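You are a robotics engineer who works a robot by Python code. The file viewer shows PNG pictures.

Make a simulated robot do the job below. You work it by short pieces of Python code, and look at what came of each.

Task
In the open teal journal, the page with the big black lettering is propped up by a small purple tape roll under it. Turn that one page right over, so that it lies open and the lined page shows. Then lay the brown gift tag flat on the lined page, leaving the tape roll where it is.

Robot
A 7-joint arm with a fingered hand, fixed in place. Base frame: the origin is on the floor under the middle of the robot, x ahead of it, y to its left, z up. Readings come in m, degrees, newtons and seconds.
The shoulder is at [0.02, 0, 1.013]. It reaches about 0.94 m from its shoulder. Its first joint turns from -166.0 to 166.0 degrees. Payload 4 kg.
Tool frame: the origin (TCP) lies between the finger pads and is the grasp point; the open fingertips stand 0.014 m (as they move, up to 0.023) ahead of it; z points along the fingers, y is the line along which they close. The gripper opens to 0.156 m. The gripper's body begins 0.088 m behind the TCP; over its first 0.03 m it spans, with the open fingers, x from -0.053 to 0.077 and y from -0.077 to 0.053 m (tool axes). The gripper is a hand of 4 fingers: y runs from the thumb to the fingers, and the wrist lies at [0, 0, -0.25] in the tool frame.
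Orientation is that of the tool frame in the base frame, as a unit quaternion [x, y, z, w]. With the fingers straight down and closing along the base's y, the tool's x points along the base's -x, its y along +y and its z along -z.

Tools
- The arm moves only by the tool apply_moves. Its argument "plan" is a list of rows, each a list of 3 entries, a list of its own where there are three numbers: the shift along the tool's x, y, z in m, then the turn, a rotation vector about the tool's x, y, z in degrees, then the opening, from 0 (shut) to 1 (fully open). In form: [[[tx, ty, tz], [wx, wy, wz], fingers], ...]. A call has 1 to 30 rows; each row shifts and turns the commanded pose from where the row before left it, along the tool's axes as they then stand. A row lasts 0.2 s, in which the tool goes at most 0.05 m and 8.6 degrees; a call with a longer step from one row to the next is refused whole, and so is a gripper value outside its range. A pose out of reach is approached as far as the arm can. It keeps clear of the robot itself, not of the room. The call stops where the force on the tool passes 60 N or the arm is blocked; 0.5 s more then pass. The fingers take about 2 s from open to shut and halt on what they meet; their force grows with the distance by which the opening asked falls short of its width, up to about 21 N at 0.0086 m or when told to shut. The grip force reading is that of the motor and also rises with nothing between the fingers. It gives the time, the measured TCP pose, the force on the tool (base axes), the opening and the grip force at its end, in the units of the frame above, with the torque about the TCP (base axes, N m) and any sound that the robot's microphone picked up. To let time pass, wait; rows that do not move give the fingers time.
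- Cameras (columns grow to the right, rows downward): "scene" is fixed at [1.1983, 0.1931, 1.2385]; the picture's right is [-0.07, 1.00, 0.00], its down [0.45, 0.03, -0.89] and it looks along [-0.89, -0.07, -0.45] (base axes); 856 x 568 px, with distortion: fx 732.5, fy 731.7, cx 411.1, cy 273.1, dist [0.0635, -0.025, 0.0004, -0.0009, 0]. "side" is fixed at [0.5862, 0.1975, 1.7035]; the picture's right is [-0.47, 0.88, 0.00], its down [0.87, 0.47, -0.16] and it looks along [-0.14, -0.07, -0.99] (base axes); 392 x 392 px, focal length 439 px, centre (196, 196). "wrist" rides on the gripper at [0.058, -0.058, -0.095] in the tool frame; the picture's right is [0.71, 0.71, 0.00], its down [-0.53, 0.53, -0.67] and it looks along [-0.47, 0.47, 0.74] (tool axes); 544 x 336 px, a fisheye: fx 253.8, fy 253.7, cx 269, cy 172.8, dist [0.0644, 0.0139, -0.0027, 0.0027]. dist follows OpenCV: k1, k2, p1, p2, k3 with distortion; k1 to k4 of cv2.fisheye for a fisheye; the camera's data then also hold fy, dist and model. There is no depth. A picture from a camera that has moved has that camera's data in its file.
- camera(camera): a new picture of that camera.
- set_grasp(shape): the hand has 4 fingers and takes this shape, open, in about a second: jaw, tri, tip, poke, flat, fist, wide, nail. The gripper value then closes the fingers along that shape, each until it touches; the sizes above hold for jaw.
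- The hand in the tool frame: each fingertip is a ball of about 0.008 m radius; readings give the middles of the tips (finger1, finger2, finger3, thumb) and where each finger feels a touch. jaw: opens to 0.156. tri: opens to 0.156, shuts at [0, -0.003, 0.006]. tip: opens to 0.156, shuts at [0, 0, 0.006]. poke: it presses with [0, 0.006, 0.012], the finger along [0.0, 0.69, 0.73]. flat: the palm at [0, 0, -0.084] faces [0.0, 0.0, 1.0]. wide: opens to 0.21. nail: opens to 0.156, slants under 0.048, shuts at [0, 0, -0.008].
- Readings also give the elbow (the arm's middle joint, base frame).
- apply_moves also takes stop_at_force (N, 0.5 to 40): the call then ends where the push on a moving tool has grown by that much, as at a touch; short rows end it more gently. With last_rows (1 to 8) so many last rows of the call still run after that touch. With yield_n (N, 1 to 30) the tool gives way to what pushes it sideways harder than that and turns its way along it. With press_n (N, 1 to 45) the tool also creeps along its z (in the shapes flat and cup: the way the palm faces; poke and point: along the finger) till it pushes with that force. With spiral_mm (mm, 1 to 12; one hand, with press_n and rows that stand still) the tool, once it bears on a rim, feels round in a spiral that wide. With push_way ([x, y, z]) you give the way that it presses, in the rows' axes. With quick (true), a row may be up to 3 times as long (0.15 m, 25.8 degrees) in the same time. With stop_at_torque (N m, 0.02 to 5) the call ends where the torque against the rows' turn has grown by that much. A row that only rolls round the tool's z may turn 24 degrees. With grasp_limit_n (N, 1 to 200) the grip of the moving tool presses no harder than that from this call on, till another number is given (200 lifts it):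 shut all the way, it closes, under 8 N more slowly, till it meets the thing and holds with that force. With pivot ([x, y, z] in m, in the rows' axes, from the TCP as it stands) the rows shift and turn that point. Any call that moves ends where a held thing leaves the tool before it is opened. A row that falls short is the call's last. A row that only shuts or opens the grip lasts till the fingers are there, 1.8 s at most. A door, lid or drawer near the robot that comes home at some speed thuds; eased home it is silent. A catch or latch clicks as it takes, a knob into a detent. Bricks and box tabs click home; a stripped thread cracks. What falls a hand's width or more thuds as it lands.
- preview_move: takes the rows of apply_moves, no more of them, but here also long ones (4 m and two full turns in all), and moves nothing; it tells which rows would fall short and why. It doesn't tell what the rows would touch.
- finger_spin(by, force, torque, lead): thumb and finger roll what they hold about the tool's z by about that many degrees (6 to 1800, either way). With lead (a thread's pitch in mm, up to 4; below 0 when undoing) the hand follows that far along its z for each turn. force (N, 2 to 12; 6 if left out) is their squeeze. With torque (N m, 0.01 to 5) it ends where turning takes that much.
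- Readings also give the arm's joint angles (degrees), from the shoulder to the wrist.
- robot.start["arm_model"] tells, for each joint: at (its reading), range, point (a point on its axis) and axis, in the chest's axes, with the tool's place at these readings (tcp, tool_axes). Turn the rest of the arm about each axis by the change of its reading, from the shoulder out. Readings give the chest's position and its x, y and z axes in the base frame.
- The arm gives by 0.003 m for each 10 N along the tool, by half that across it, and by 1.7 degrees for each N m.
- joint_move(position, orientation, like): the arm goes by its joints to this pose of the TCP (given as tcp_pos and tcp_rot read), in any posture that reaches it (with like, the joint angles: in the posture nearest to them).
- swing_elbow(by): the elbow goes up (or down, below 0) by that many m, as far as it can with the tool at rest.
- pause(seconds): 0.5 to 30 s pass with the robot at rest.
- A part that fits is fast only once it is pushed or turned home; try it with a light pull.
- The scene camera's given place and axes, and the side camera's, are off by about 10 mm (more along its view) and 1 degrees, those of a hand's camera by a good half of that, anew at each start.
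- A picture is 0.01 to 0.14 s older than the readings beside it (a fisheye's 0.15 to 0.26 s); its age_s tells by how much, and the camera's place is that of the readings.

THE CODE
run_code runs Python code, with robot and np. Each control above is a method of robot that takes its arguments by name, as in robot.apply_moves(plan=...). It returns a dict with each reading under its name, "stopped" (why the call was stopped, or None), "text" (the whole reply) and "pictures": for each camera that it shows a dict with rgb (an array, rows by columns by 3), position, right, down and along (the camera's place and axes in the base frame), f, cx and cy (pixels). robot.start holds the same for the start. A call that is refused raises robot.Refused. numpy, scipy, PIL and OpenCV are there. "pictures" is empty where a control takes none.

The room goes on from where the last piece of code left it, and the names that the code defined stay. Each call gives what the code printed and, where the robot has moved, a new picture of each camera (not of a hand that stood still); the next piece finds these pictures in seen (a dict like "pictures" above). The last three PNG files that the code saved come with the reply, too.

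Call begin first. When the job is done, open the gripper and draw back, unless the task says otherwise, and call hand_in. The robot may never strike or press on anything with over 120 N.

Request:
begin()

```text
The code runs in /workdir/runs/start0.
clock: 0.0
tcp_pos: [0.4305, -0.1281, 1.054]
tcp_rot: [-0.001, 1.0, 0.001, 0.001]
wrist_force: [0.1, -0.4, 0.8]
ft_torque: [-0.04, 0.0, -0.01]
width: 0.1562
grip_force: 0.0
shape: jaw
fingertips: [[0.0865, 0.0009, 0.0059], [-0.0001, 0.0859, 0.0055], [-0.0861, 0.0002, 0.0064], [-0.0003, -0.086, 0.0062]]
joint angles: [128.4, -36.2, 83.2, 95.8, -144.1, -89.2, 42.6]
elbow: [0.1702, 0.1265, 1.2811]
chest position: [-0.0, 0.0004, 1.0139]
chest axes: [[1.0, 0.0004, 0.0], [-0.0004, 1.0, 0.0], [0.0, 0.0, 1.0]]
at 0 s; pictures: scene, wrist, side
```

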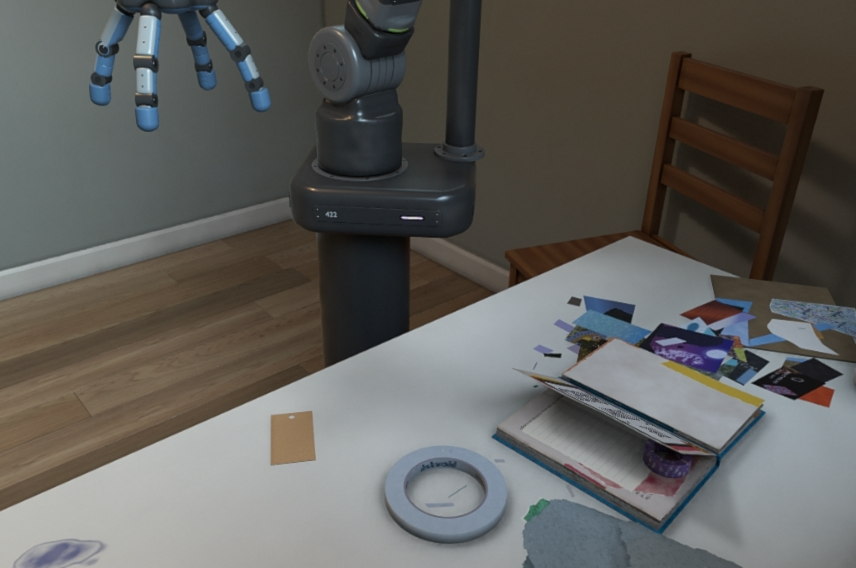

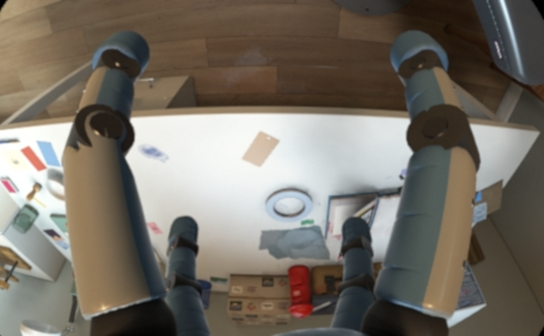

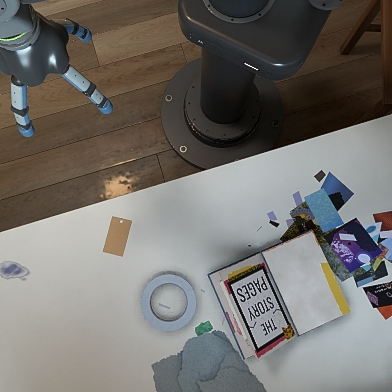

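```python
from PIL import Image
import cv2
S=robot.start
print(S.keys())
for k,v in S['pictures'].items():
    print(k,{a:b for a,b in v.items() if a!='rgb'})
print(S['arm_model'])
def crop(p,box,s,name):
    im=Image.fromarray(p['rgb']).crop(box); im=im.resize((im.width*s,im.height*s),Image.LANCZOS); im.save(name)
crop(S['pictures']['scene'],(470,300,800,550),4,'a.png')
crop(S['pictures']['side'],(190,210,370,380),6,'b.png')
```

```text
dict_keys(['stopped', 'text', 'clock', 'tcp_pos', 'tcp_rot', 'wrist_force', 'ft_torque', 'width', 'grip_force', 'shape', 'fingertips', 'joint angles', 'elbow', 'chest position', 'chest axes', 'pictures', 'arm_model'])
scene {'position': array([1.1983, 0.1931, 1.2385]), 'right': array([-0.0746,  0.9972,  0.    ]), 'down': array([ 0.4536,  0.0339, -0.8906]), 'along': array([-0.8881, -0.0664, -0.4548]), 'f': 732.5, 'cx': 411.1, 'cy': 273.1, 'fy': 731.7, 'dist': array([ 0.0635, -0.025 ,  0.0004, -0.0009,  0.    ]), 'model': 'radial', 'age_s': 0.064}
wrist {'position': array([ 0.3708, -0.1851,  1.1499]), 'right': array([-0.7089,  0.7053, -0.0026]), 'down': array([0.5239, 0.5291, 0.6676]), 'along': array([ 0.4723,  0.472 , -0.7445]), 'f': 253.8, 'cx': 269.0, 'cy': 172.8, 'fy': 253.7, 'dist': array([ 0.0644,  0.0139, -0.0027,  0.0027]), 'model': 'fisheye', 'age_s': 0.165}
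side {'position': array([0.5862, 0.1975, 1.7035]), 'right': array([-0.4716,  0.8818,  0.    ]), 'down': array([ 0.8707,  0.4657, -0.1581]), 'along': array([-0.1394, -0.0745, -0.9874]), 'f': 439.2, 'cx': 196.0, 'cy': 196.0, 'age_s': 0.044}
{'at': [128.42, -36.17, 83.18, 95.79, -144.09, -89.24, 42.57], 'range': [[-164.0, 164.0], [-84.0, 118.0], [-147.0, 147.0], [2.0, 147.0], [-164.0, 164.0], [-115.0, 55.0], [-172.0, 172.0]], 'point': [[0.02, 0.0, -0.1647], [0.02, 0.0, 0.0], [0.0558, 0.0452, 0.0789], [0.1662, 0.1248, 0.2655], [0.2615, 0.0536, 0.2944], [0.4294, -0.1286, 0.2915], [0.4295, -0.1286, 0.2215]], 'axis': [[0.0, 0.0, -1.0], [0.7834, -0.6215, 0.0], [0.3667, 0.4623, 0.8073], [0.5912, 0.5542, -0.5859], [0.6776, -0.7353, -0.0117], [-0.7354, -0.6777, -0.0007], [0.0016, -0.0007, -1.0]], 'slides': [False, False, False, False, False, False, False], 'tcp': [0.4298, -0.1288, 0.0411], 'tool_axes': [[-1.0, -0.0016, -0.0016], [-0.0016, 1.0, -0.0007], [0.0016, -0.0007, -1.0]]}
at 0 s; pictures: a.png, b.png
```

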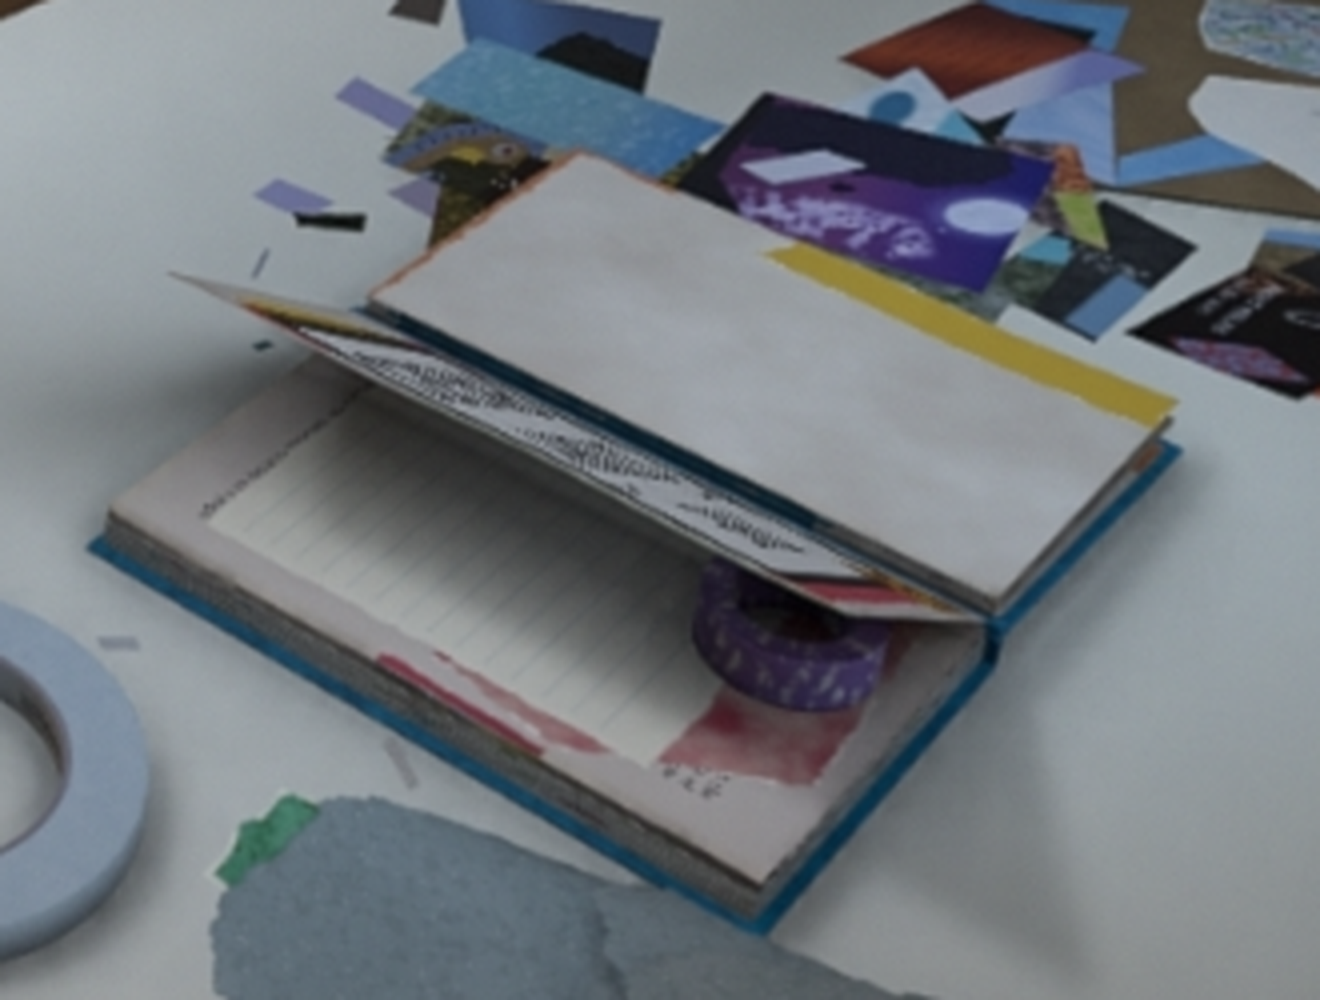

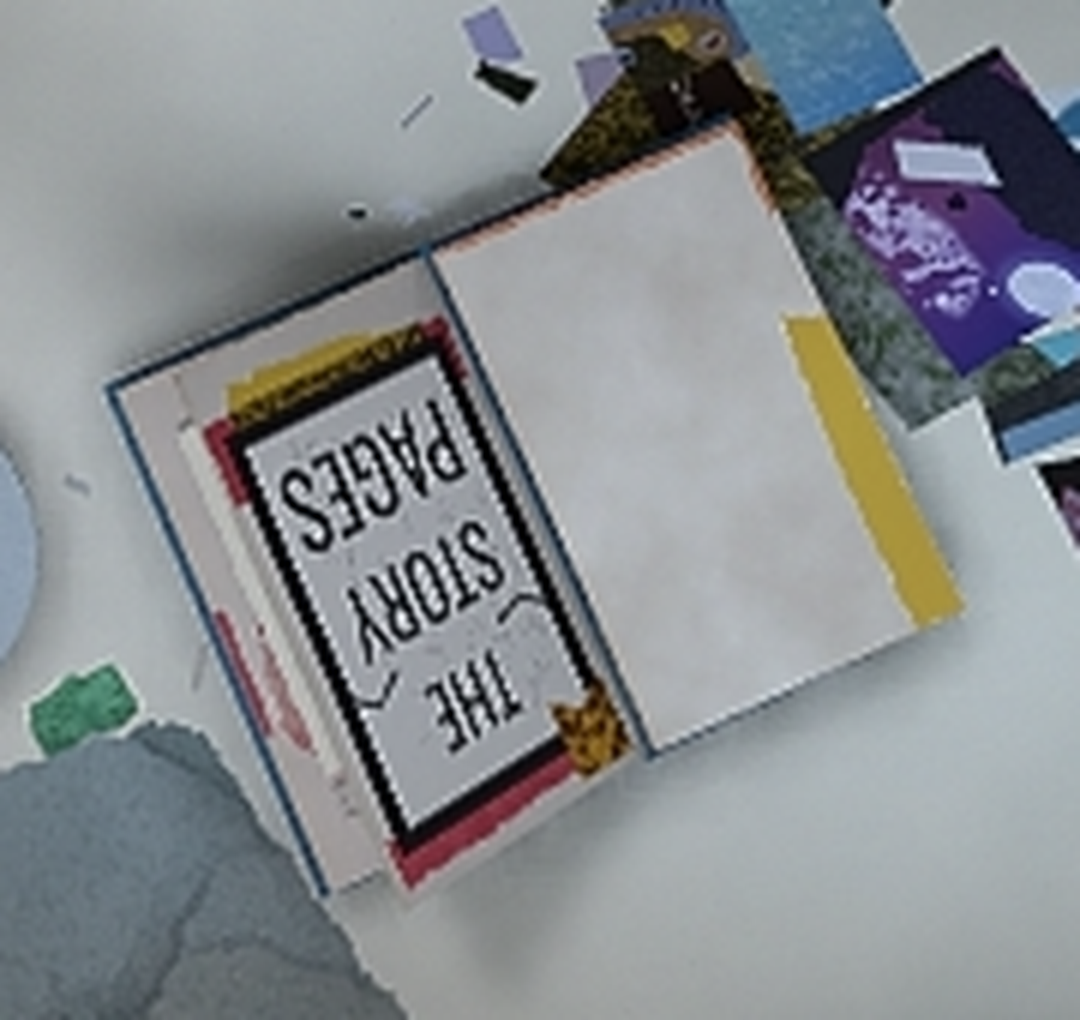

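```python
from scipy.spatial.transform import Rotation as Rot
np.set_printoptions(precision=4,suppress=True)
def ray(p,u,v):
    K=np.array([[p['f'],0,p['cx']],[0,p.get('fy',p['f']),p['cy']],[0,0,1.]])
    pt=np.array([[[u,v]]],float)
    m=p.get('model')
    if m=='fisheye': n=cv2.fisheye.undistortPoints(pt,K,np.array(p['dist'],float))[0,0]
    elif m=='radial': n=cv2.undistortPoints(pt,K,np.array(p['dist'],float))[0,0]
    else: n=np.array([(u-p['cx'])/p['f'],(v-p['cy'])/p['f']])
    d=n[0]*np.array(p['right'])+n[1]*np.array(p['down'])+np.array(p['along'])
    return np.array(p['position']),d/np.linalg.norm(d)
def proj(p,X):
    X=np.atleast_2d(X)-p['position']
    c=np.stack([X@p['right'],X@p['down'],X@p['along']],1)
    K=np.array([[p['f'],0,p['cx']],[0,p.get('fy',p['f']),p['cy']],[0,0,1.]])
    m=p.get('model')
    if m=='fisheye': r=cv2.fisheye.projectPoints(c[None],np.zeros(3),np.zeros(3),K,np.array(p['dist'],float))[0][0]
    else: r=cv2.projectPoints(c,np.zeros(3),np.zeros(3),K,np.array(p.get('dist',np.zeros(5)),float))[0][:,0]
    return r
def tri(rays):
    A=np.zeros((3,3));b=np.zeros(3)
    for o,d in rays:
        M=np.eye(3)-np.outer(d,d);A+=M;b+=M@o
    X=np.linalg.solve(A,b)
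    return X,[round(float(np.linalg.norm(np.cross(X-o,d))),4) for o,d in rays]
def onz(p,u,v,z):
    o,d=ray(p,u,v);return o+d*(z-o[2])/d[2]
P0=S['pictures']
def sc(a,b): return (470+a/4-.5,300+b/4-.5)
def sd(a,b): return (190+a/6-.5,210+b/6-.5)
pts={'coverNear':(sc(88,547),sd(108,388)),'coverFar':(sc(765,932),sd(325,895)),'pageNear':(sc(168,272),sd(175,372)),
'pageFar':(sc(838,613),sd(408,905)),'leftNear':(sc(580,152),sd(735,120)),'leftFar':(sc(1178,402),sd(965,608)),
'spineFar':(sc(995,615),sd(650,757)),'spineNear':(sc(368,300),sd(428,250)),
'tag1':((271,414.5),(112,215.5)),'tag2':((312,411),(132,220.5)),'tag3':((315.5,459.5),(122.5,256.5)),'tag4':((271,465),(102,251))}
for k,(a,b) in pts.items():
    print(k,*tri([ray(P0['scene'],*a),ray(P0['side'],*b)]))
crop(P0['scene'],(240,390,350,490),8,'a.png')
crop(P0['side'],(85,200,150,270),12,'b.png')
crop(P0['wrist'],(200,100,440,290),5,'c.png')
```

```text
coverNear [0.5893 0.2295 0.7389] [0.0021, 0.0021]
coverFar [0.7077 0.3759 0.7402] [0.0, 0.0]
pageNear [0.5741 0.2453 0.8152] [0.0031, 0.0031]
pageFar [0.6883 0.3862 0.8134] [0.0012, 0.0012]
leftNear [0.3975 0.3858 0.7473] [0.0028, 0.0028]
leftFar [0.514  0.5284 0.7476] [0.0009, 0.0009]
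spineFar [0.6118 0.4515 0.7518] [0.001, 0.001]
spineNear [0.4925 0.3089 0.7533] [0.0037, 0.0037]
tag1 [ 0.5752 -0.0109  0.7433] [0.0063, 0.0063]
tag2 [0.5643 0.0321 0.7416] [0.0055, 0.0055]
tag3 [0.6423 0.052  0.7433] [0.0047, 0.0047]
tag4 [0.6526 0.0085 0.7432] [0.0063, 0.0063]
at 0 s; pictures: a.png, b.png, c.png
```

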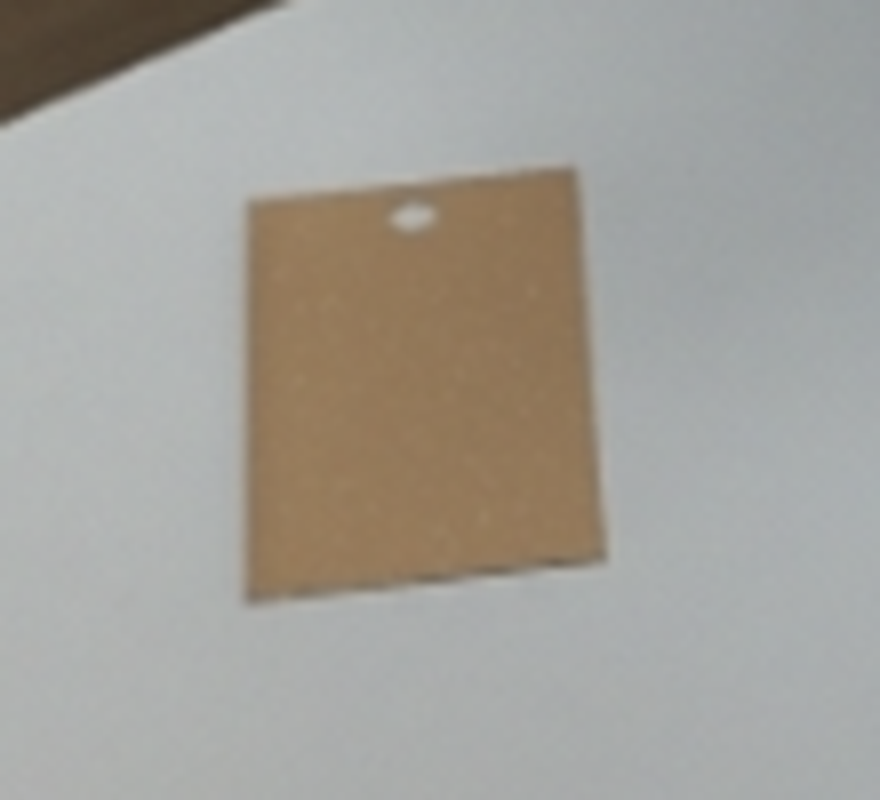

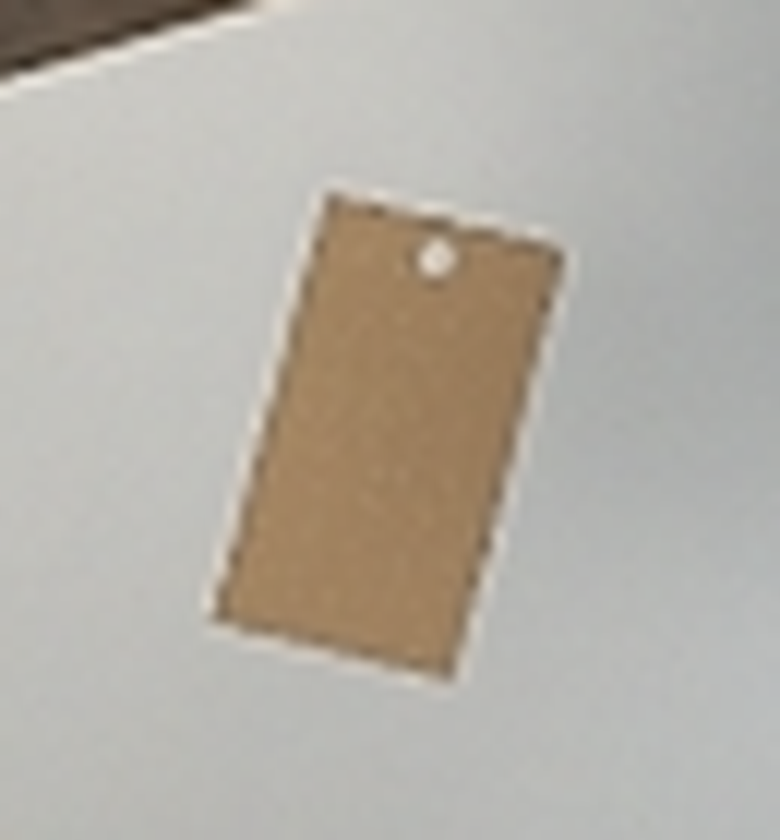

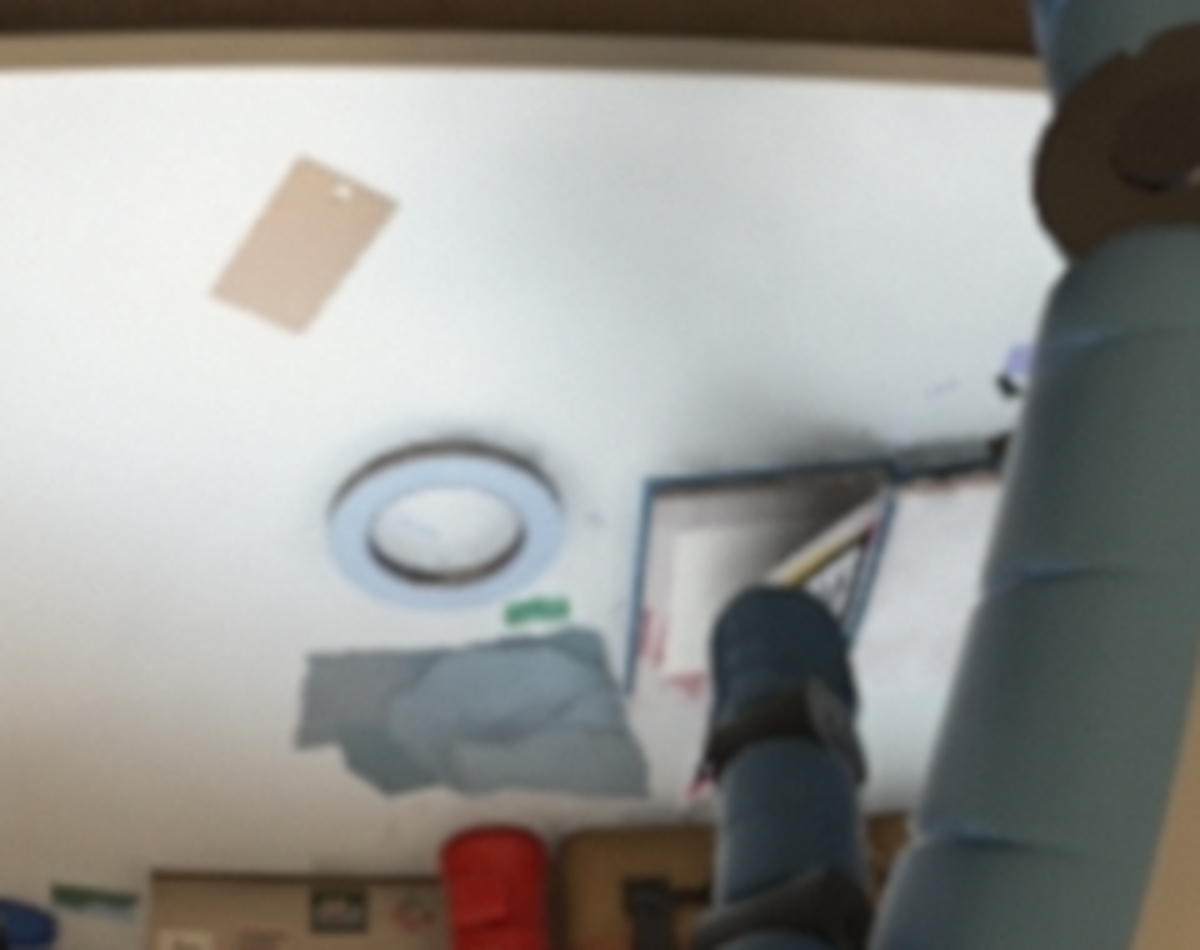

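```python
from scipy.spatial.transform import Slerp
last=dict(S); G=[1.0]
def st(r,full=False):
    global last
    last=r
    print('pos',np.array(r['tcp_pos']),'rot',np.array(r['tcp_rot']),'F',r['wrist_force'],'T',r['ft_torque'],'w',r['width'],'gf',r['grip_force'],'stop',r['stopped'])
    if full: print(r['text'])
    return r
def cur(): return np.array(last['tcp_pos'],float),Rot.from_quat(last['tcp_rot'])
def rows_for(way,g=None,dl=0.03,da=6.0,start=None):
    p,R=start or cur(); rows=[]
    g=G[0] if g is None else g
    for (p1,R1) in way:
        p1=np.array(p1,float)
        if R1 is None: R1=R
        n=int(max(1,np.ceil(np.linalg.norm(p1-p)/dl),np.ceil(np.degrees((R.inv()*R1).magnitude())/da)))
        rv=(R.inv()*R1).as_rotvec(); p0,R0=p,R
        for i in range(1,n+1):
            pi=p0+(p1-p0)*i/n; Ri=R0*Rot.from_rotvec(rv*i/n)
            rows.append([R.inv().apply(pi-p).tolist(),np.degrees((R.inv()*Ri).as_rotvec()).tolist(),float(g)])
            p,R=pi,Ri
    return rows
def path(way,g=None,dl=0.03,da=6.0,full=False,**kw):
    if g is not None: G[0]=g
    rows=rows_for(way,g,dl,da)
    for i in range(0,len(rows),30):
        r=st(robot.apply_moves(plan=rows[i:i+30],**kw),full)
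        if r['stopped']: break
    return r
def go(p,R=None,**kw): return path([(p,R)],**kw)
def prev(way,**kw):
    r=robot.preview_move(plan=rows_for(way,dl=kw.get('dl',0.2),da=kw.get('da',30))); print(r['text'])
def frame(z,y):
    z=np.array(z,float);z/=np.linalg.norm(z);y=np.array(y,float);y-=z*(y@z);y/=np.linalg.norm(y)
    return Rot.from_matrix(np.stack([np.cross(y,z),y,z],1))
def cam(c):
    r=robot.camera(camera=c); return r['pictures'][c]
r=go([0.55,0.0,0.95],frame([0,0,-1],[0,1,0]))
jaw_r=r; jaw_p={c:cam(c) for c in ['scene','side','wrist']}
r=st(robot.set_grasp(shape='poke'),True)
crop(jaw_p['scene'],(130,30,430,330),3,'a.png')
crop(cam('scene'),(130,30,430,330),3,'b.png')
```

```text
pos [ 0.5491 -0.002   0.9497] rot [-0.001  1.     0.     0.   ] F [-0.3, -0.2, -0.6] T [-0.02, -0.01, 0.02] w 0.1562 gf 0.2 stop None
pos [ 0.5491 -0.002   0.9498] rot [-0.001  1.     0.001  0.001] F [-0.4, -0.6, -0.9] T [0.0, -0.01, -0.01] w 0.0 gf 0.0 stop None
clock: 3.6
tcp_pos: [0.5491, -0.002, 0.9498]
tcp_rot: [-0.001, 1.0, 0.001, 0.001]
wrist_force: [-0.4, -0.6, -0.9]
ft_torque: [0.0, -0.01, -0.01]
width: 0.0
grip_force: 0.0
shape: poke
fingertips: [[0.0211, 0.0003, -0.0291], [-0.0002, 0.0204, -0.0297], [-0.0208, -0.0003, -0.0291], [0.0002, 0.005, 0.0039]]
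joint angles: [132.7, -51.7, 100.9, 84.7, -129.3, -84.8, 58.1]
elbow: [0.2251, 0.1646, 1.2096]
chest position: [-0.0, 0.0004, 1.0139]
chest axes: [[1.0, 0.0, 0.0], [0.0, 1.0, 0.0], [0.0, 0.0, 1.0]]
at 4 s; pictures: scene, wrist, side, a.png, b.png
```

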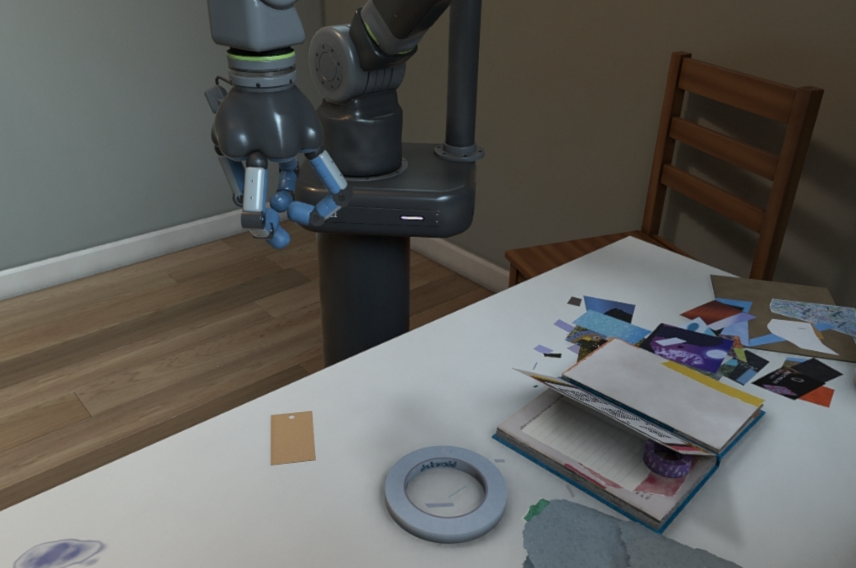

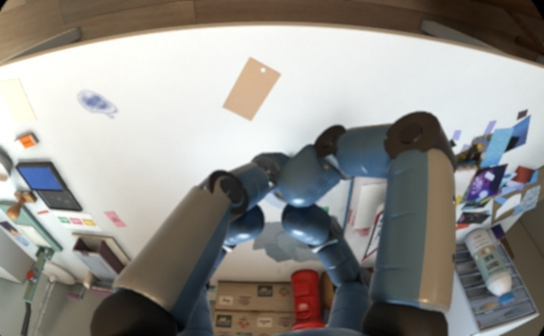

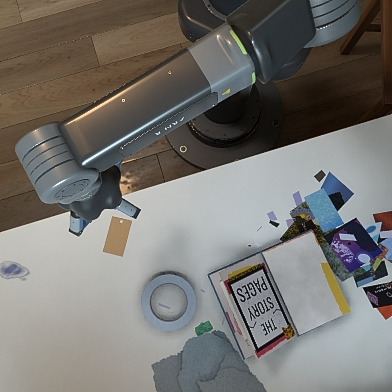

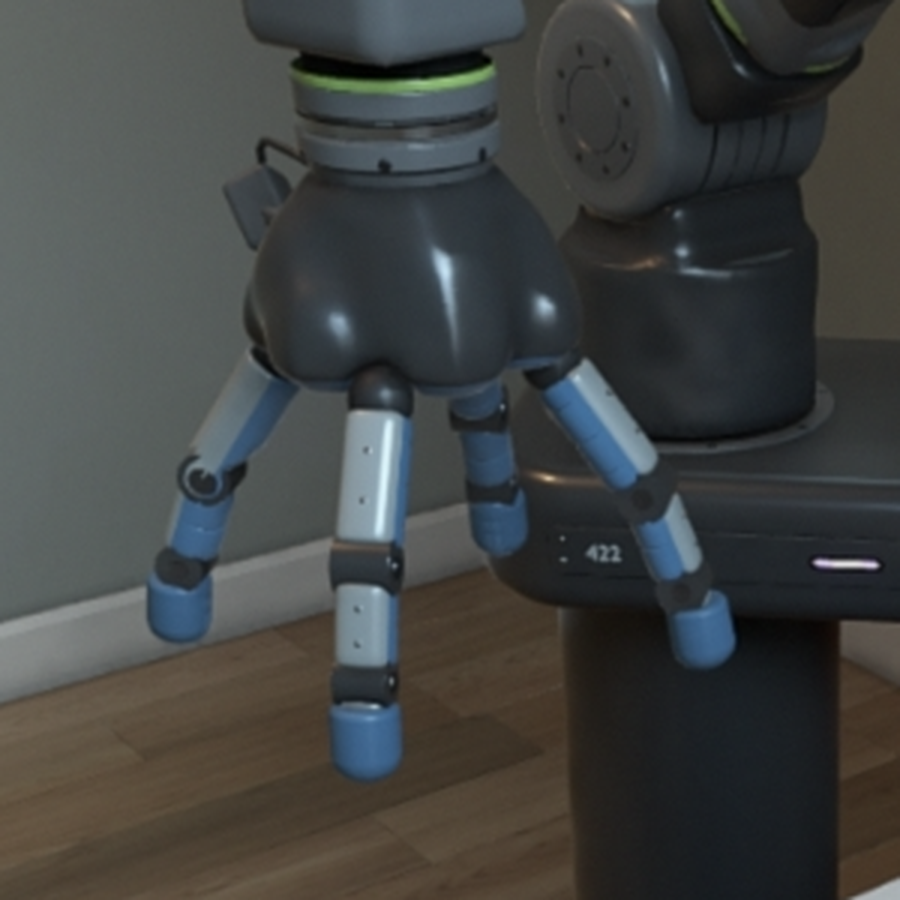

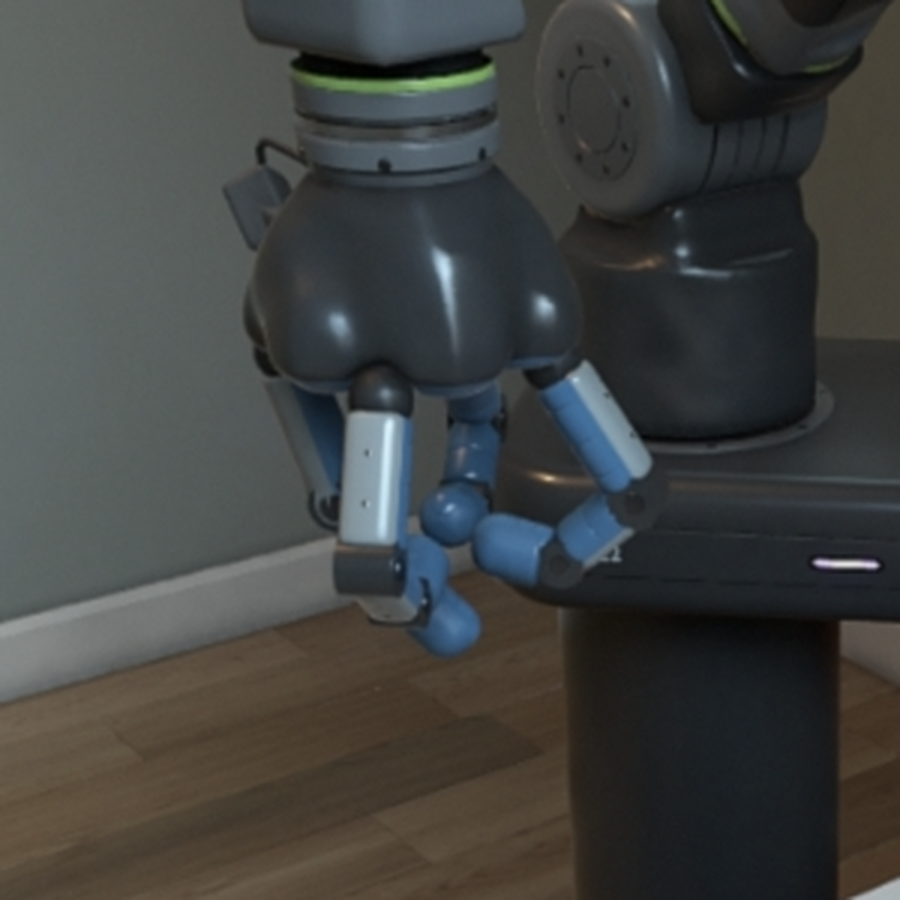

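```python
r=st(robot.set_grasp(shape='nail'),True)
ims=[]
for g in [0.36,0.30,0.25,0.0]:
    G[0]=g
    r=robot.apply_moves(plan=[[[0,0,0],[0,0,0],g]]*2); last=r
    print(g,r['width'],r['fingertips'])
    p=cam('scene'); ims.append(p['rgb'][110:270,160:380])
Image.fromarray(np.vstack([np.hstack(ims[:2]),np.hstack(ims[2:])])).resize((1320,960),Image.LANCZOS).save('a.png')
r=st(robot.set_grasp(shape='tip'),True)
ims=[]
for g in [0.3,0.2,0.1,0.0]:
    G[0]=g
    r=robot.apply_moves(plan=[[[0,0,0],[0,0,0],g]]*2); last=r
    print(g,r['width'],r['fingertips'])
    p=cam('scene'); ims.append(p['rgb'][110:270,160:380])
Image.fromarray(np.vstack([np.hstack(ims[:2]),np.hstack(ims[2:])])).resize((1320,960),Image.LANCZOS).save('b.png')
```

```text
pos [ 0.5491 -0.002   0.9497] rot [-0.001  1.     0.001  0.001] F [-0.8, -0.1, -0.4] T [-0.02, -0.03, 0.01] w 0.1537 gf 0.1 stop None
clock: 4.5
tcp_pos: [0.5491, -0.002, 0.9497]
tcp_rot: [-0.001, 1.0, 0.001, 0.001]
wrist_force: [-0.8, -0.1, -0.4]
ft_torque: [-0.02, -0.03, 0.01]
width: 0.1537
grip_force: 0.1
shape: nail
fingertips: [[0.1081, -0.0002, -0.0059], [0.0003, 0.0851, 0.0069], [-0.109, -0.0005, -0.0078], [-0.0001, -0.0817, 0.0079]]
joint angles: [132.7, -51.7, 100.9, 84.7, -129.3, -84.8, 58.1]
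elbow: [0.2251, 0.1646, 1.2096]
chest position: [-0.0, 0.0004, 1.0139]
chest axes: [[1.0, 0.0, 0.0], [0.0, 1.0, 0.0], [0.0, 0.0, 1.0]]
0.36 0.0549 [[0.1114, -0.0006, -0.008], [-0.0002, 0.0355, -0.0032], [-0.1089, 0.0004, -0.0057], [-0.0003, -0.036, -0.0041]]
0.3 0.0472 [[0.1135, -0.0001, -0.0109], [0.0001, 0.0324, -0.0082], [-0.1138, 0.0002, -0.0106], [0.0003, -0.0315, -0.0088]]
0.25 0.0383 [[0.1135, -0.0001, -0.0109], [-0.0006, 0.0264, -0.0081], [-0.1138, 0.0002, -0.0106], [0.0002, -0.0272, -0.0091]]
0.0 0.0001 [[0.1028, -0.0004, -0.0021], [-0.0002, 0.0054, -0.0096], [-0.1042, 0.0003, -0.0027], [-0.0006, -0.0048, -0.0089]]
pos [ 0.5491 -0.002   0.9497] rot [-0.001  1.     0.001  0.001] F [0.4, 0.2, 0.1] T [-0.02, -0.01, 0.01] w 0.1509 gf 0.0 stop None
clock: 12.9
tcp_pos: [0.5491, -0.002, 0.9497]
tcp_rot: [-0.001, 1.0, 0.001, 0.001]
wrist_force: [0.4, 0.2, 0.1]
ft_torque: [-0.02, -0.01, 0.01]
width: 0.1509
grip_force: 0.0
shape: tip
fingertips: [[0.1145, -0.0003, -0.0111], [-0.0002, 0.0803, 0.008], [-0.1145, 0.0, -0.0098], [-0.0001, -0.0806, 0.0081]]
joint angles: [132.7, -51.7, 100.9, 84.7, -129.3, -84.8, 58.1]
elbow: [0.2251, 0.1646, 1.2096]
chest position: [-0.0, 0.0004, 1.0139]
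chest axes: [[1.0, 0.0, 0.0], [0.0, 1.0, 0.0], [0.0, 0.0, 1.0]]
0.3 0.0459 [[0.113, 0.0001, -0.0113], [0.0003, 0.031, 0.0063], [-0.115, -0.0001, -0.0113], [0.0001, -0.0321, 0.0065]]
0.2 0.0312 [[0.1121, -0.0001, -0.0084], [0.0001, 0.0197, 0.0054], [-0.1143, 0.0006, -0.0114], [-0.0001, -0.0222, 0.0049]]
0.1 0.0161 [[0.1121, -0.0001, -0.0084], [0.0008, 0.0159, 0.0064], [-0.1143, 0.0006, -0.0114], [-0.0005, -0.0162, 0.006]]
0.0 0.0 [[0.1046, 0.0, -0.0028], [0.0007, 0.006, 0.0057], [-0.1074, -0.0003, -0.0052], [-0.0011, -0.0035, 0.005]]
at 20 s; pictures: scene, wrist, side, a.png, b.png
```

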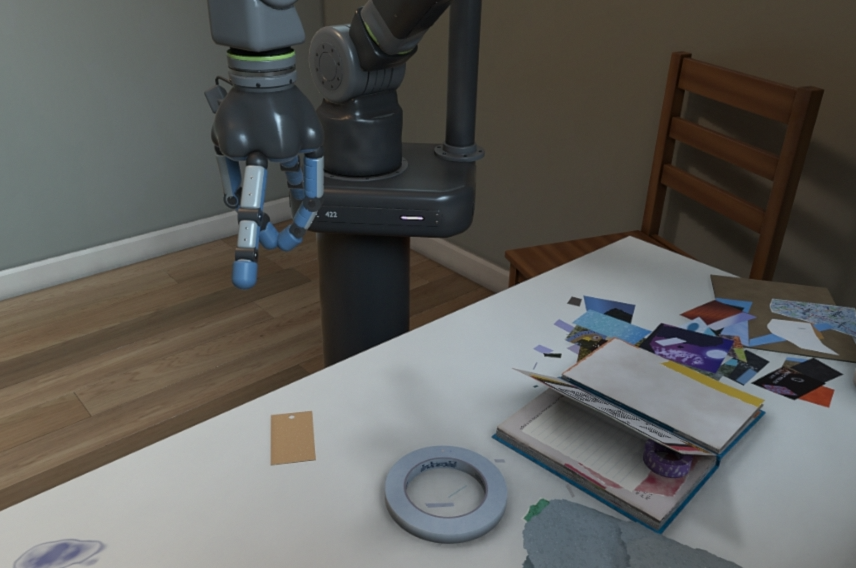

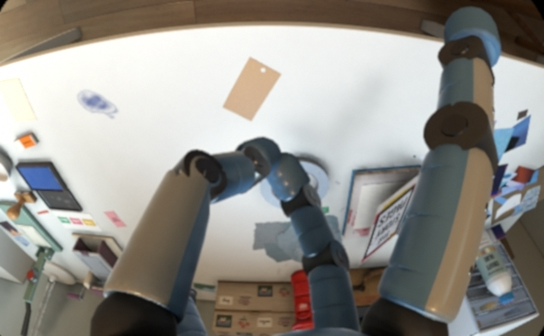

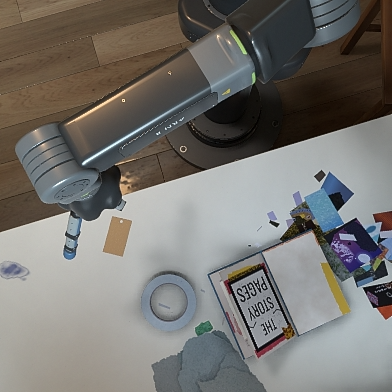

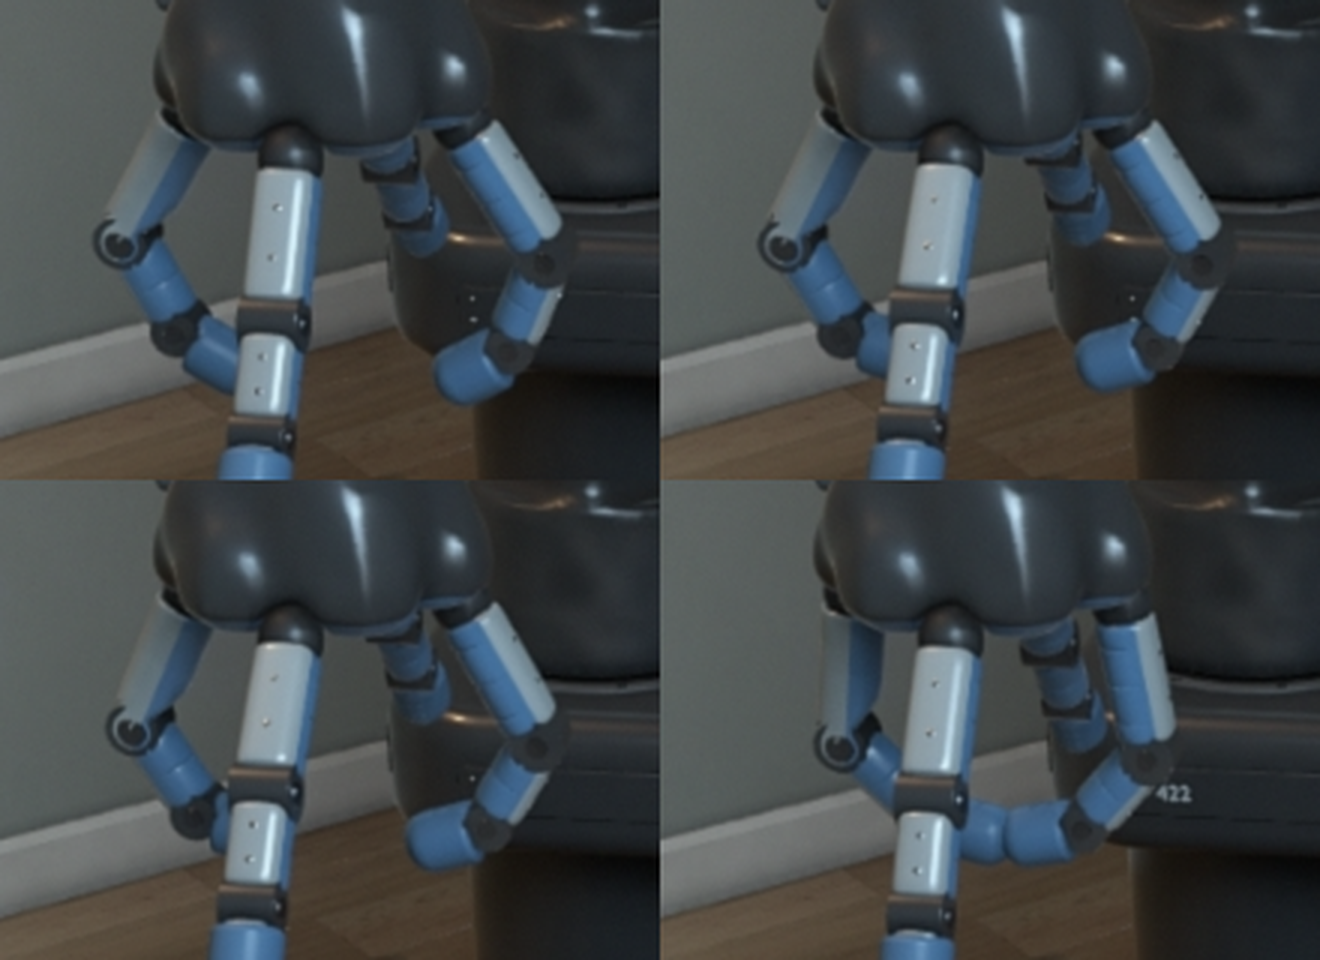

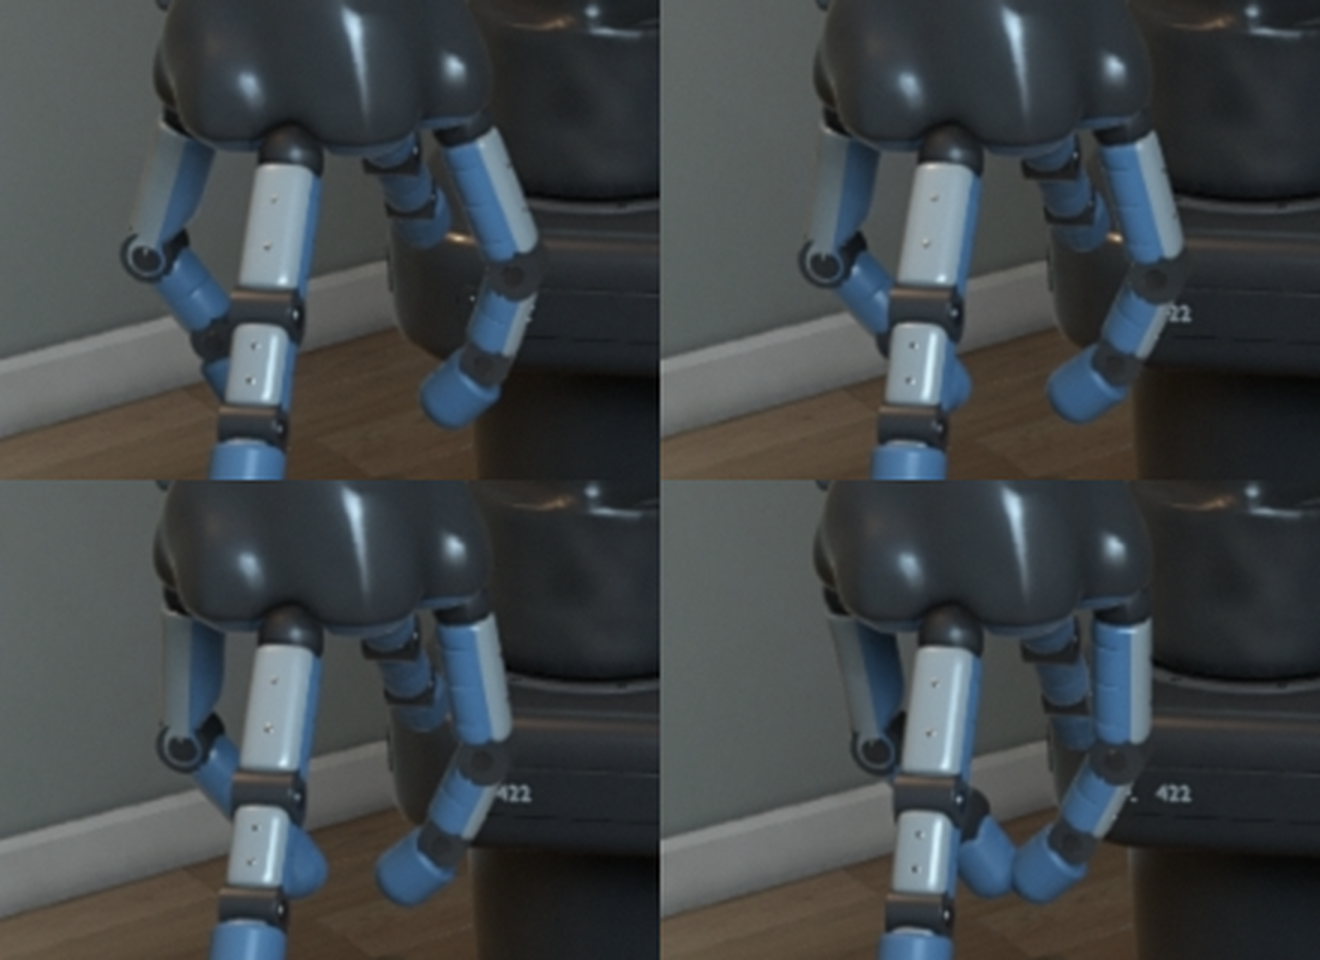

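```python
O=np.array([0.4925,0.309,0.753]); sv=np.array([0.6417,0.767,0]); wv=np.array([0.767,-0.6417,0]); kv=np.array([0,0,1.])
def rad(t): t=np.radians(t); return np.cos(t)*wv+np.sin(t)*kv
def ppose(th,r,a,phi,lean):
    L=np.radians(lean); b=np.cos(L)*rad(phi)-np.sin(L)*sv
    R=frame(-b,rad(phi+90))
    return O+a*sv+r*rad(th)-R.apply([0,0,0.006]),R
hp=np.array([[0.114,0,-0.011],[-0.114,0,-0.011],[0,0.016,0.006],[0,-0.016,0.006],[0,0.055,-0.04],[0,-0.055,-0.04],[0.065,-0.065,-0.10],[0,0,-0.25]])
def inbook(P): P=np.atleast_2d(P)-O; return np.stack([P@wv,P@sv,P[:,2]],1)
arc=[(31,0.16,0.04,52,20),(31,0.10,0.04,52,20),(60,0.10,0.04,70,20),(90,0.10,0.04,90,20),(120,0.10,0.04,110,20),(150,0.1,0.04,130,15),(162,0.1,0.04,135,12),(165,0.16,0.04,135,12)]
for a in arc:
    p,R=ppose(*a); W=p+R.apply(hp)
    print(a,p,'wristdist',np.linalg.norm(W[-1]-[0.02,0,1.013]).round(3),'z',W[:-1,2].round(3))
p,R=ppose(*arc[0])
prev([(p+[0,0,0.1],R)]+[ppose(*a) for a in arc])
```

```text
(31, 0.16, 0.04, 52, 20) [0.6247 0.2479 0.8398] wristdist 0.667 z [0.817 0.879 0.845 0.826 0.903 0.836 0.856]
(31, 0.1, 0.04, 52, 20) [0.5853 0.2809 0.8089] wristdist 0.634 z [0.786 0.848 0.814 0.795 0.872 0.805 0.825]
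(60, 0.1, 0.04, 70, 20) [0.5567 0.3048 0.8449] wristdist 0.577 z [0.818 0.891 0.845 0.834 0.899 0.861 0.89 ]
(90, 0.1, 0.04, 90, 20) [0.5169 0.3381 0.8586] wristdist 0.525 z [0.83  0.908 0.853 0.853 0.896 0.896 0.93 ]
(120, 0.1, 0.04, 110, 20) [0.477  0.3714 0.8449] wristdist 0.496 z [0.818 0.891 0.834 0.845 0.861 0.899 0.935]
(150, 0.1, 0.04, 130, 15) [0.4479 0.3965 0.8074] wristdist 0.521 z [0.793 0.838 0.793 0.813 0.802 0.872 0.91 ]
(162, 0.1, 0.04, 135, 12) [0.4412 0.4024 0.7881] wristdist 0.54 z [0.779 0.812 0.773 0.795 0.777 0.855 0.894]
(165, 0.16, 0.04, 135, 12) [0.3956 0.4406 0.7986] wristdist 0.555 z [0.789 0.823 0.783 0.806 0.787 0.865 0.904]
would fall short: row 8, 9, 10 (row 8: the arm would meet the robot's body; short by 0.045 m and 17.0 degrees; another posture of the arm reaches the last pose)
fingertips at the last pose, as now bent (base frame): [[0.34, 0.353, 0.784], [0.397, 0.441, 0.788], [0.449, 0.533, 0.815], [0.402, 0.438, 0.796]]
at 20 s; pictures: scene, wrist, side
```

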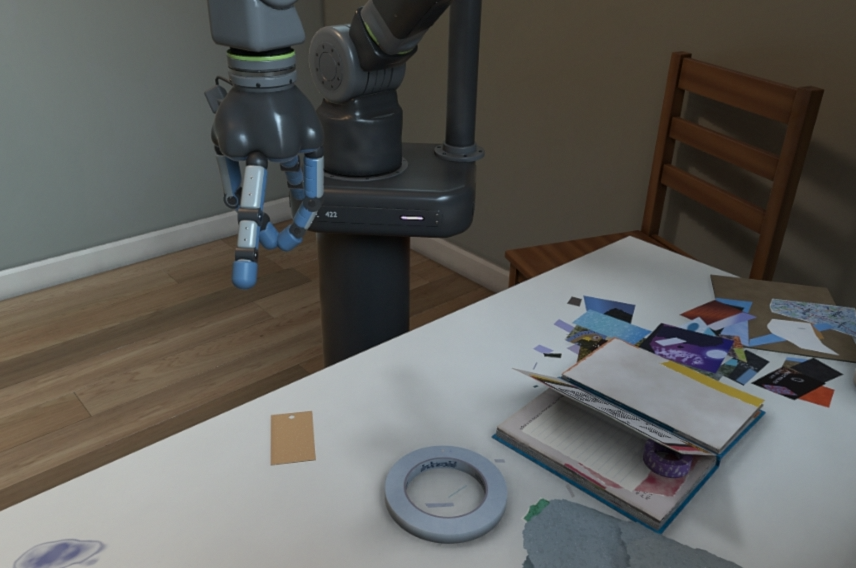

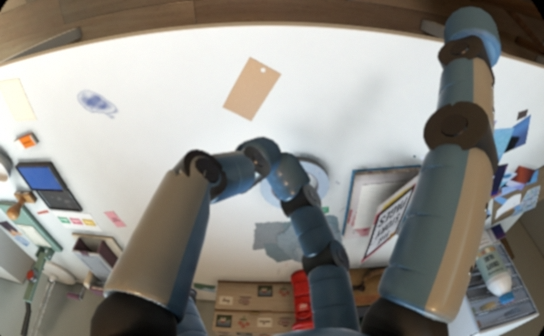

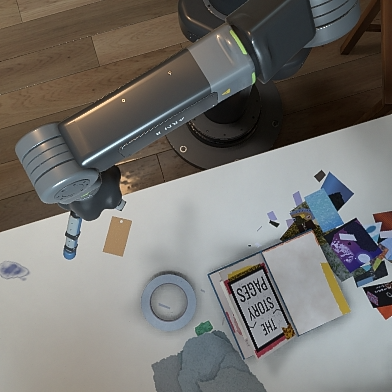

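```python
from scipy.optimize import least_squares
AM=S['arm_model']; CH=np.array([0,0,1.013])
def fk(q,allp=False):
    R=Rot.identity(); t=np.zeros(3); pts=[]
    for i in range(7):
        ax=np.array(AM['axis'][i]);ax=ax/np.linalg.norm(ax); pt=np.array(AM['point'][i])
        pts.append(R.apply(pt)+t+CH)
        Ri=Rot.from_rotvec(ax*np.radians(q[i]-AM['at'][i]))
        t=R.apply(pt-Ri.apply(pt))+t; R=R*Ri
    p=R.apply(AM['tcp'])+t+CH; Rt=R*Rot.from_matrix(np.array(AM['tool_axes']).T)
    return (p,Rt,np.array(pts)) if allp else (p,Rt)
print(fk(last['joint angles'])[0],fk(last['joint angles'])[1].as_quat())
rg=np.array(AM['range'])
def ik(p,R,q0,wq=2e-5):
    q0=np.clip(q0,rg[:,0]+1,rg[:,1]-1)
    f=lambda q: np.r_[fk(q)[0]-p,0.2*(fk(q)[1]*R.inv()).as_rotvec(),wq*(q-q0)]
    s=least_squares(f,q0,bounds=(rg[:,0],rg[:,1])); return s.x,np.linalg.norm(s.fun[:6])
for q0 in ([-30,55,0,70,0,-50,0],[-10,60,30,70,-30,-50,0],[-30,55,0,70,160,50,0]):
    q=np.array(q0,float)
    print('seed',q0)
    for a in arc:
        q,e=ik(*ppose(*a),q); print(a,q.round(0),round(e,4),'elbow',fk(q,True)[2][3].round(2))
```

```text
[ 0.5488 -0.0014  0.9495] [-0.0013  1.      0.      0.0001]
seed [-30, 55, 0, 70, 0, -50, 0]
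(31, 0.16, 0.04, 52, 20) [ -27.   76.  -58.   45.  -87. -101.   37.] 0.0 elbow [0.32 0.12 1.07]
(31, 0.1, 0.04, 52, 20) [-38.  73. -58.  61. -87. -97.  30.] 0.0 elbow [0.29 0.17 1.09]
(60, 0.1, 0.04, 70, 20) [-59.  66. -70.  80. -92. -85.  26.] 0.0 elbow [0.21 0.24 1.14]
(90, 0.1, 0.04, 90, 20) [-82.  67. -82.  94. -95. -71.  27.] 0.0 elbow [0.1  0.29 1.14]
(120, 0.1, 0.04, 110, 20) [-101.   78.  -89.  101.  -98.  -59.   35.] 0.0 elbow [-0.    0.32  1.08]
(150, 0.1, 0.04, 130, 15) [-110.   96.  -92.   95. -109.  -58.   56.] 0.0 elbow [-0.06  0.32  0.98]
(162, 0.1, 0.04, 135, 12) [-110.  101.  -93.   90. -114.  -61.   64.] 0.0 elbow [-0.05  0.31  0.95]
(165, 0.16, 0.04, 135, 12) [-114.  101.  -95.   86. -117.  -66.   70.] 0.0 elbow [-0.07  0.31  0.95]
seed [-10, 60, 30, 70, -30, -50, 0]
(31, 0.16, 0.04, 52, 20) [ -19.   68.  -30.   45. -112.  -91.   39.] 0.0 elbow [0.32 0.09 1.1 ]
(31, 0.1, 0.04, 52, 20) [ -26.   63.  -29.   61. -112.  -83.   33.] 0.0 elbow [0.3  0.12 1.13]
(60, 0.1, 0.04, 70, 20) [ -43.   48.  -37.   80. -119.  -67.   31.] 0.0 elbow [0.23 0.16 1.21]
(90, 0.1, 0.04, 90, 20) [ -66.   40.  -47.   94. -129.  -46.   38.] 0.0 elbow [0.14 0.2  1.25]
(120, 0.1, 0.04, 110, 20) [ -92.   48.  -61.  101. -137.  -34.   53.] 0.0 elbow [0.04 0.25 1.22]
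(150, 0.1, 0.04, 130, 15) [-106.   71.  -71.   95. -145.  -39.   74.] 0.0 elbow [-0.03  0.31  1.11]
(162, 0.1, 0.04, 135, 12) [-107.   78.  -72.   90. -147.  -45.   81.] 0.0 elbow [-0.04  0.32  1.07]
(165, 0.16, 0.04, 135, 12) [-111.   79.  -73.   86. -148.  -52.   86.] 0.0 elbow [-0.06  0.31  1.06]
seed [-30, 55, 0, 70, 160, 50, 0]
(31, 0.16, 0.04, 52, 20) [ 13.  77.  60.  45. 164. -78.  64.] 0.0 elbow [ 0.34 -0.04  1.07]
(31, 0.1, 0.04, 52, 20) [ 16.  75.  61.  61. 163. -67.  67.] 0.0 elbow [ 0.34 -0.06  1.08]
(60, 0.1, 0.04, 70, 20) [ 16.  58.  58.  80. 156. -52.  78.] 0.0 elbow [ 0.3  -0.05  1.17]
(90, 0.1, 0.04, 90, 20) [  4.  41.  49.  94. 143. -41.  97.] 0.0 elbow [0.25 0.01 1.24]
(120, 0.1, 0.04, 110, 20) [-16.  35.  38. 101. 117. -43. 127.] 0.0 elbow [0.22 0.08 1.26]
(150, 0.1, 0.04, 130, 15) [-37.  45.  29.  95. 103. -63. 143.] 0.0 elbow [0.21 0.17 1.22]
(162, 0.1, 0.04, 135, 12) [-42.  51.  27.  90. 102. -69. 144.] 0.0 elbow [0.21 0.2  1.19]
(165, 0.16, 0.04, 135, 12) [-47.  52.  29.  86. 105. -75. 144.] 0.0 elbow [0.19 0.22 1.19]
at 20 s; pictures: none, as the robot has not moved
```

```python
r=go([0.5,0.0,1.08],g=0.2)
pT=np.array([0.52,0.12,1.05]); RT=ppose(90,0.1,0.04,80,20)[1]
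q,e=ik(pT,RT,np.array([25,55,70,80,145,-70,80.])); print(q,e)
try:
    r=st(robot.joint_move(position=pT.tolist(),orientation=RT.as_quat().tolist(),like=q.tolist()),True)
except robot.Refused as ex: print('refused',ex)
```

```text
pos [0.5007 0.0011 1.0821] rot [-0.001  1.     0.     0.001] F [-0.4, -0.3, -0.4] T [0.0, 0.0, 0.04] w 0.031 gf 0.1 stop None
[ 53.6363  44.488   90.4387  88.3065 150.1538 -74.6207  75.3673] 7.6143547078271595e-06
pos [0.5203 0.1193 1.0506] rot [-0.402  0.895  0.151  0.122] F [0.7, 0.0, -0.1] T [0.01, -0.01, 0.02] w 0.0311 gf 0.2 stop None
clock: 30.6
tcp_pos: [0.5203, 0.1193, 1.0506]
tcp_rot: [-0.402, 0.895, 0.151, 0.122]
wrist_force: [0.7, 0.0, -0.1]
ft_torque: [0.01, -0.01, 0.02]
width: 0.0311
grip_force: 0.2
shape: tip
fingertips: [[0.1108, -0.0004, -0.0079], [0.0001, 0.0231, 0.0059], [-0.1127, 0.0008, -0.0093], [0.0001, -0.0229, 0.0061]]
joint angles: [53.7, 46.6, 92.5, 88.4, 147.5, -75.5, 77.1]
elbow: [0.1891, -0.1699, 1.2384]
chest position: [-0.0, 0.0004, 1.0139]
chest axes: [[1.0, 0.0, 0.0], [0.0, 1.0, 0.0], [0.0, 0.0, 1.0]]
at 31 s; pictures: scene, wrist, side
```

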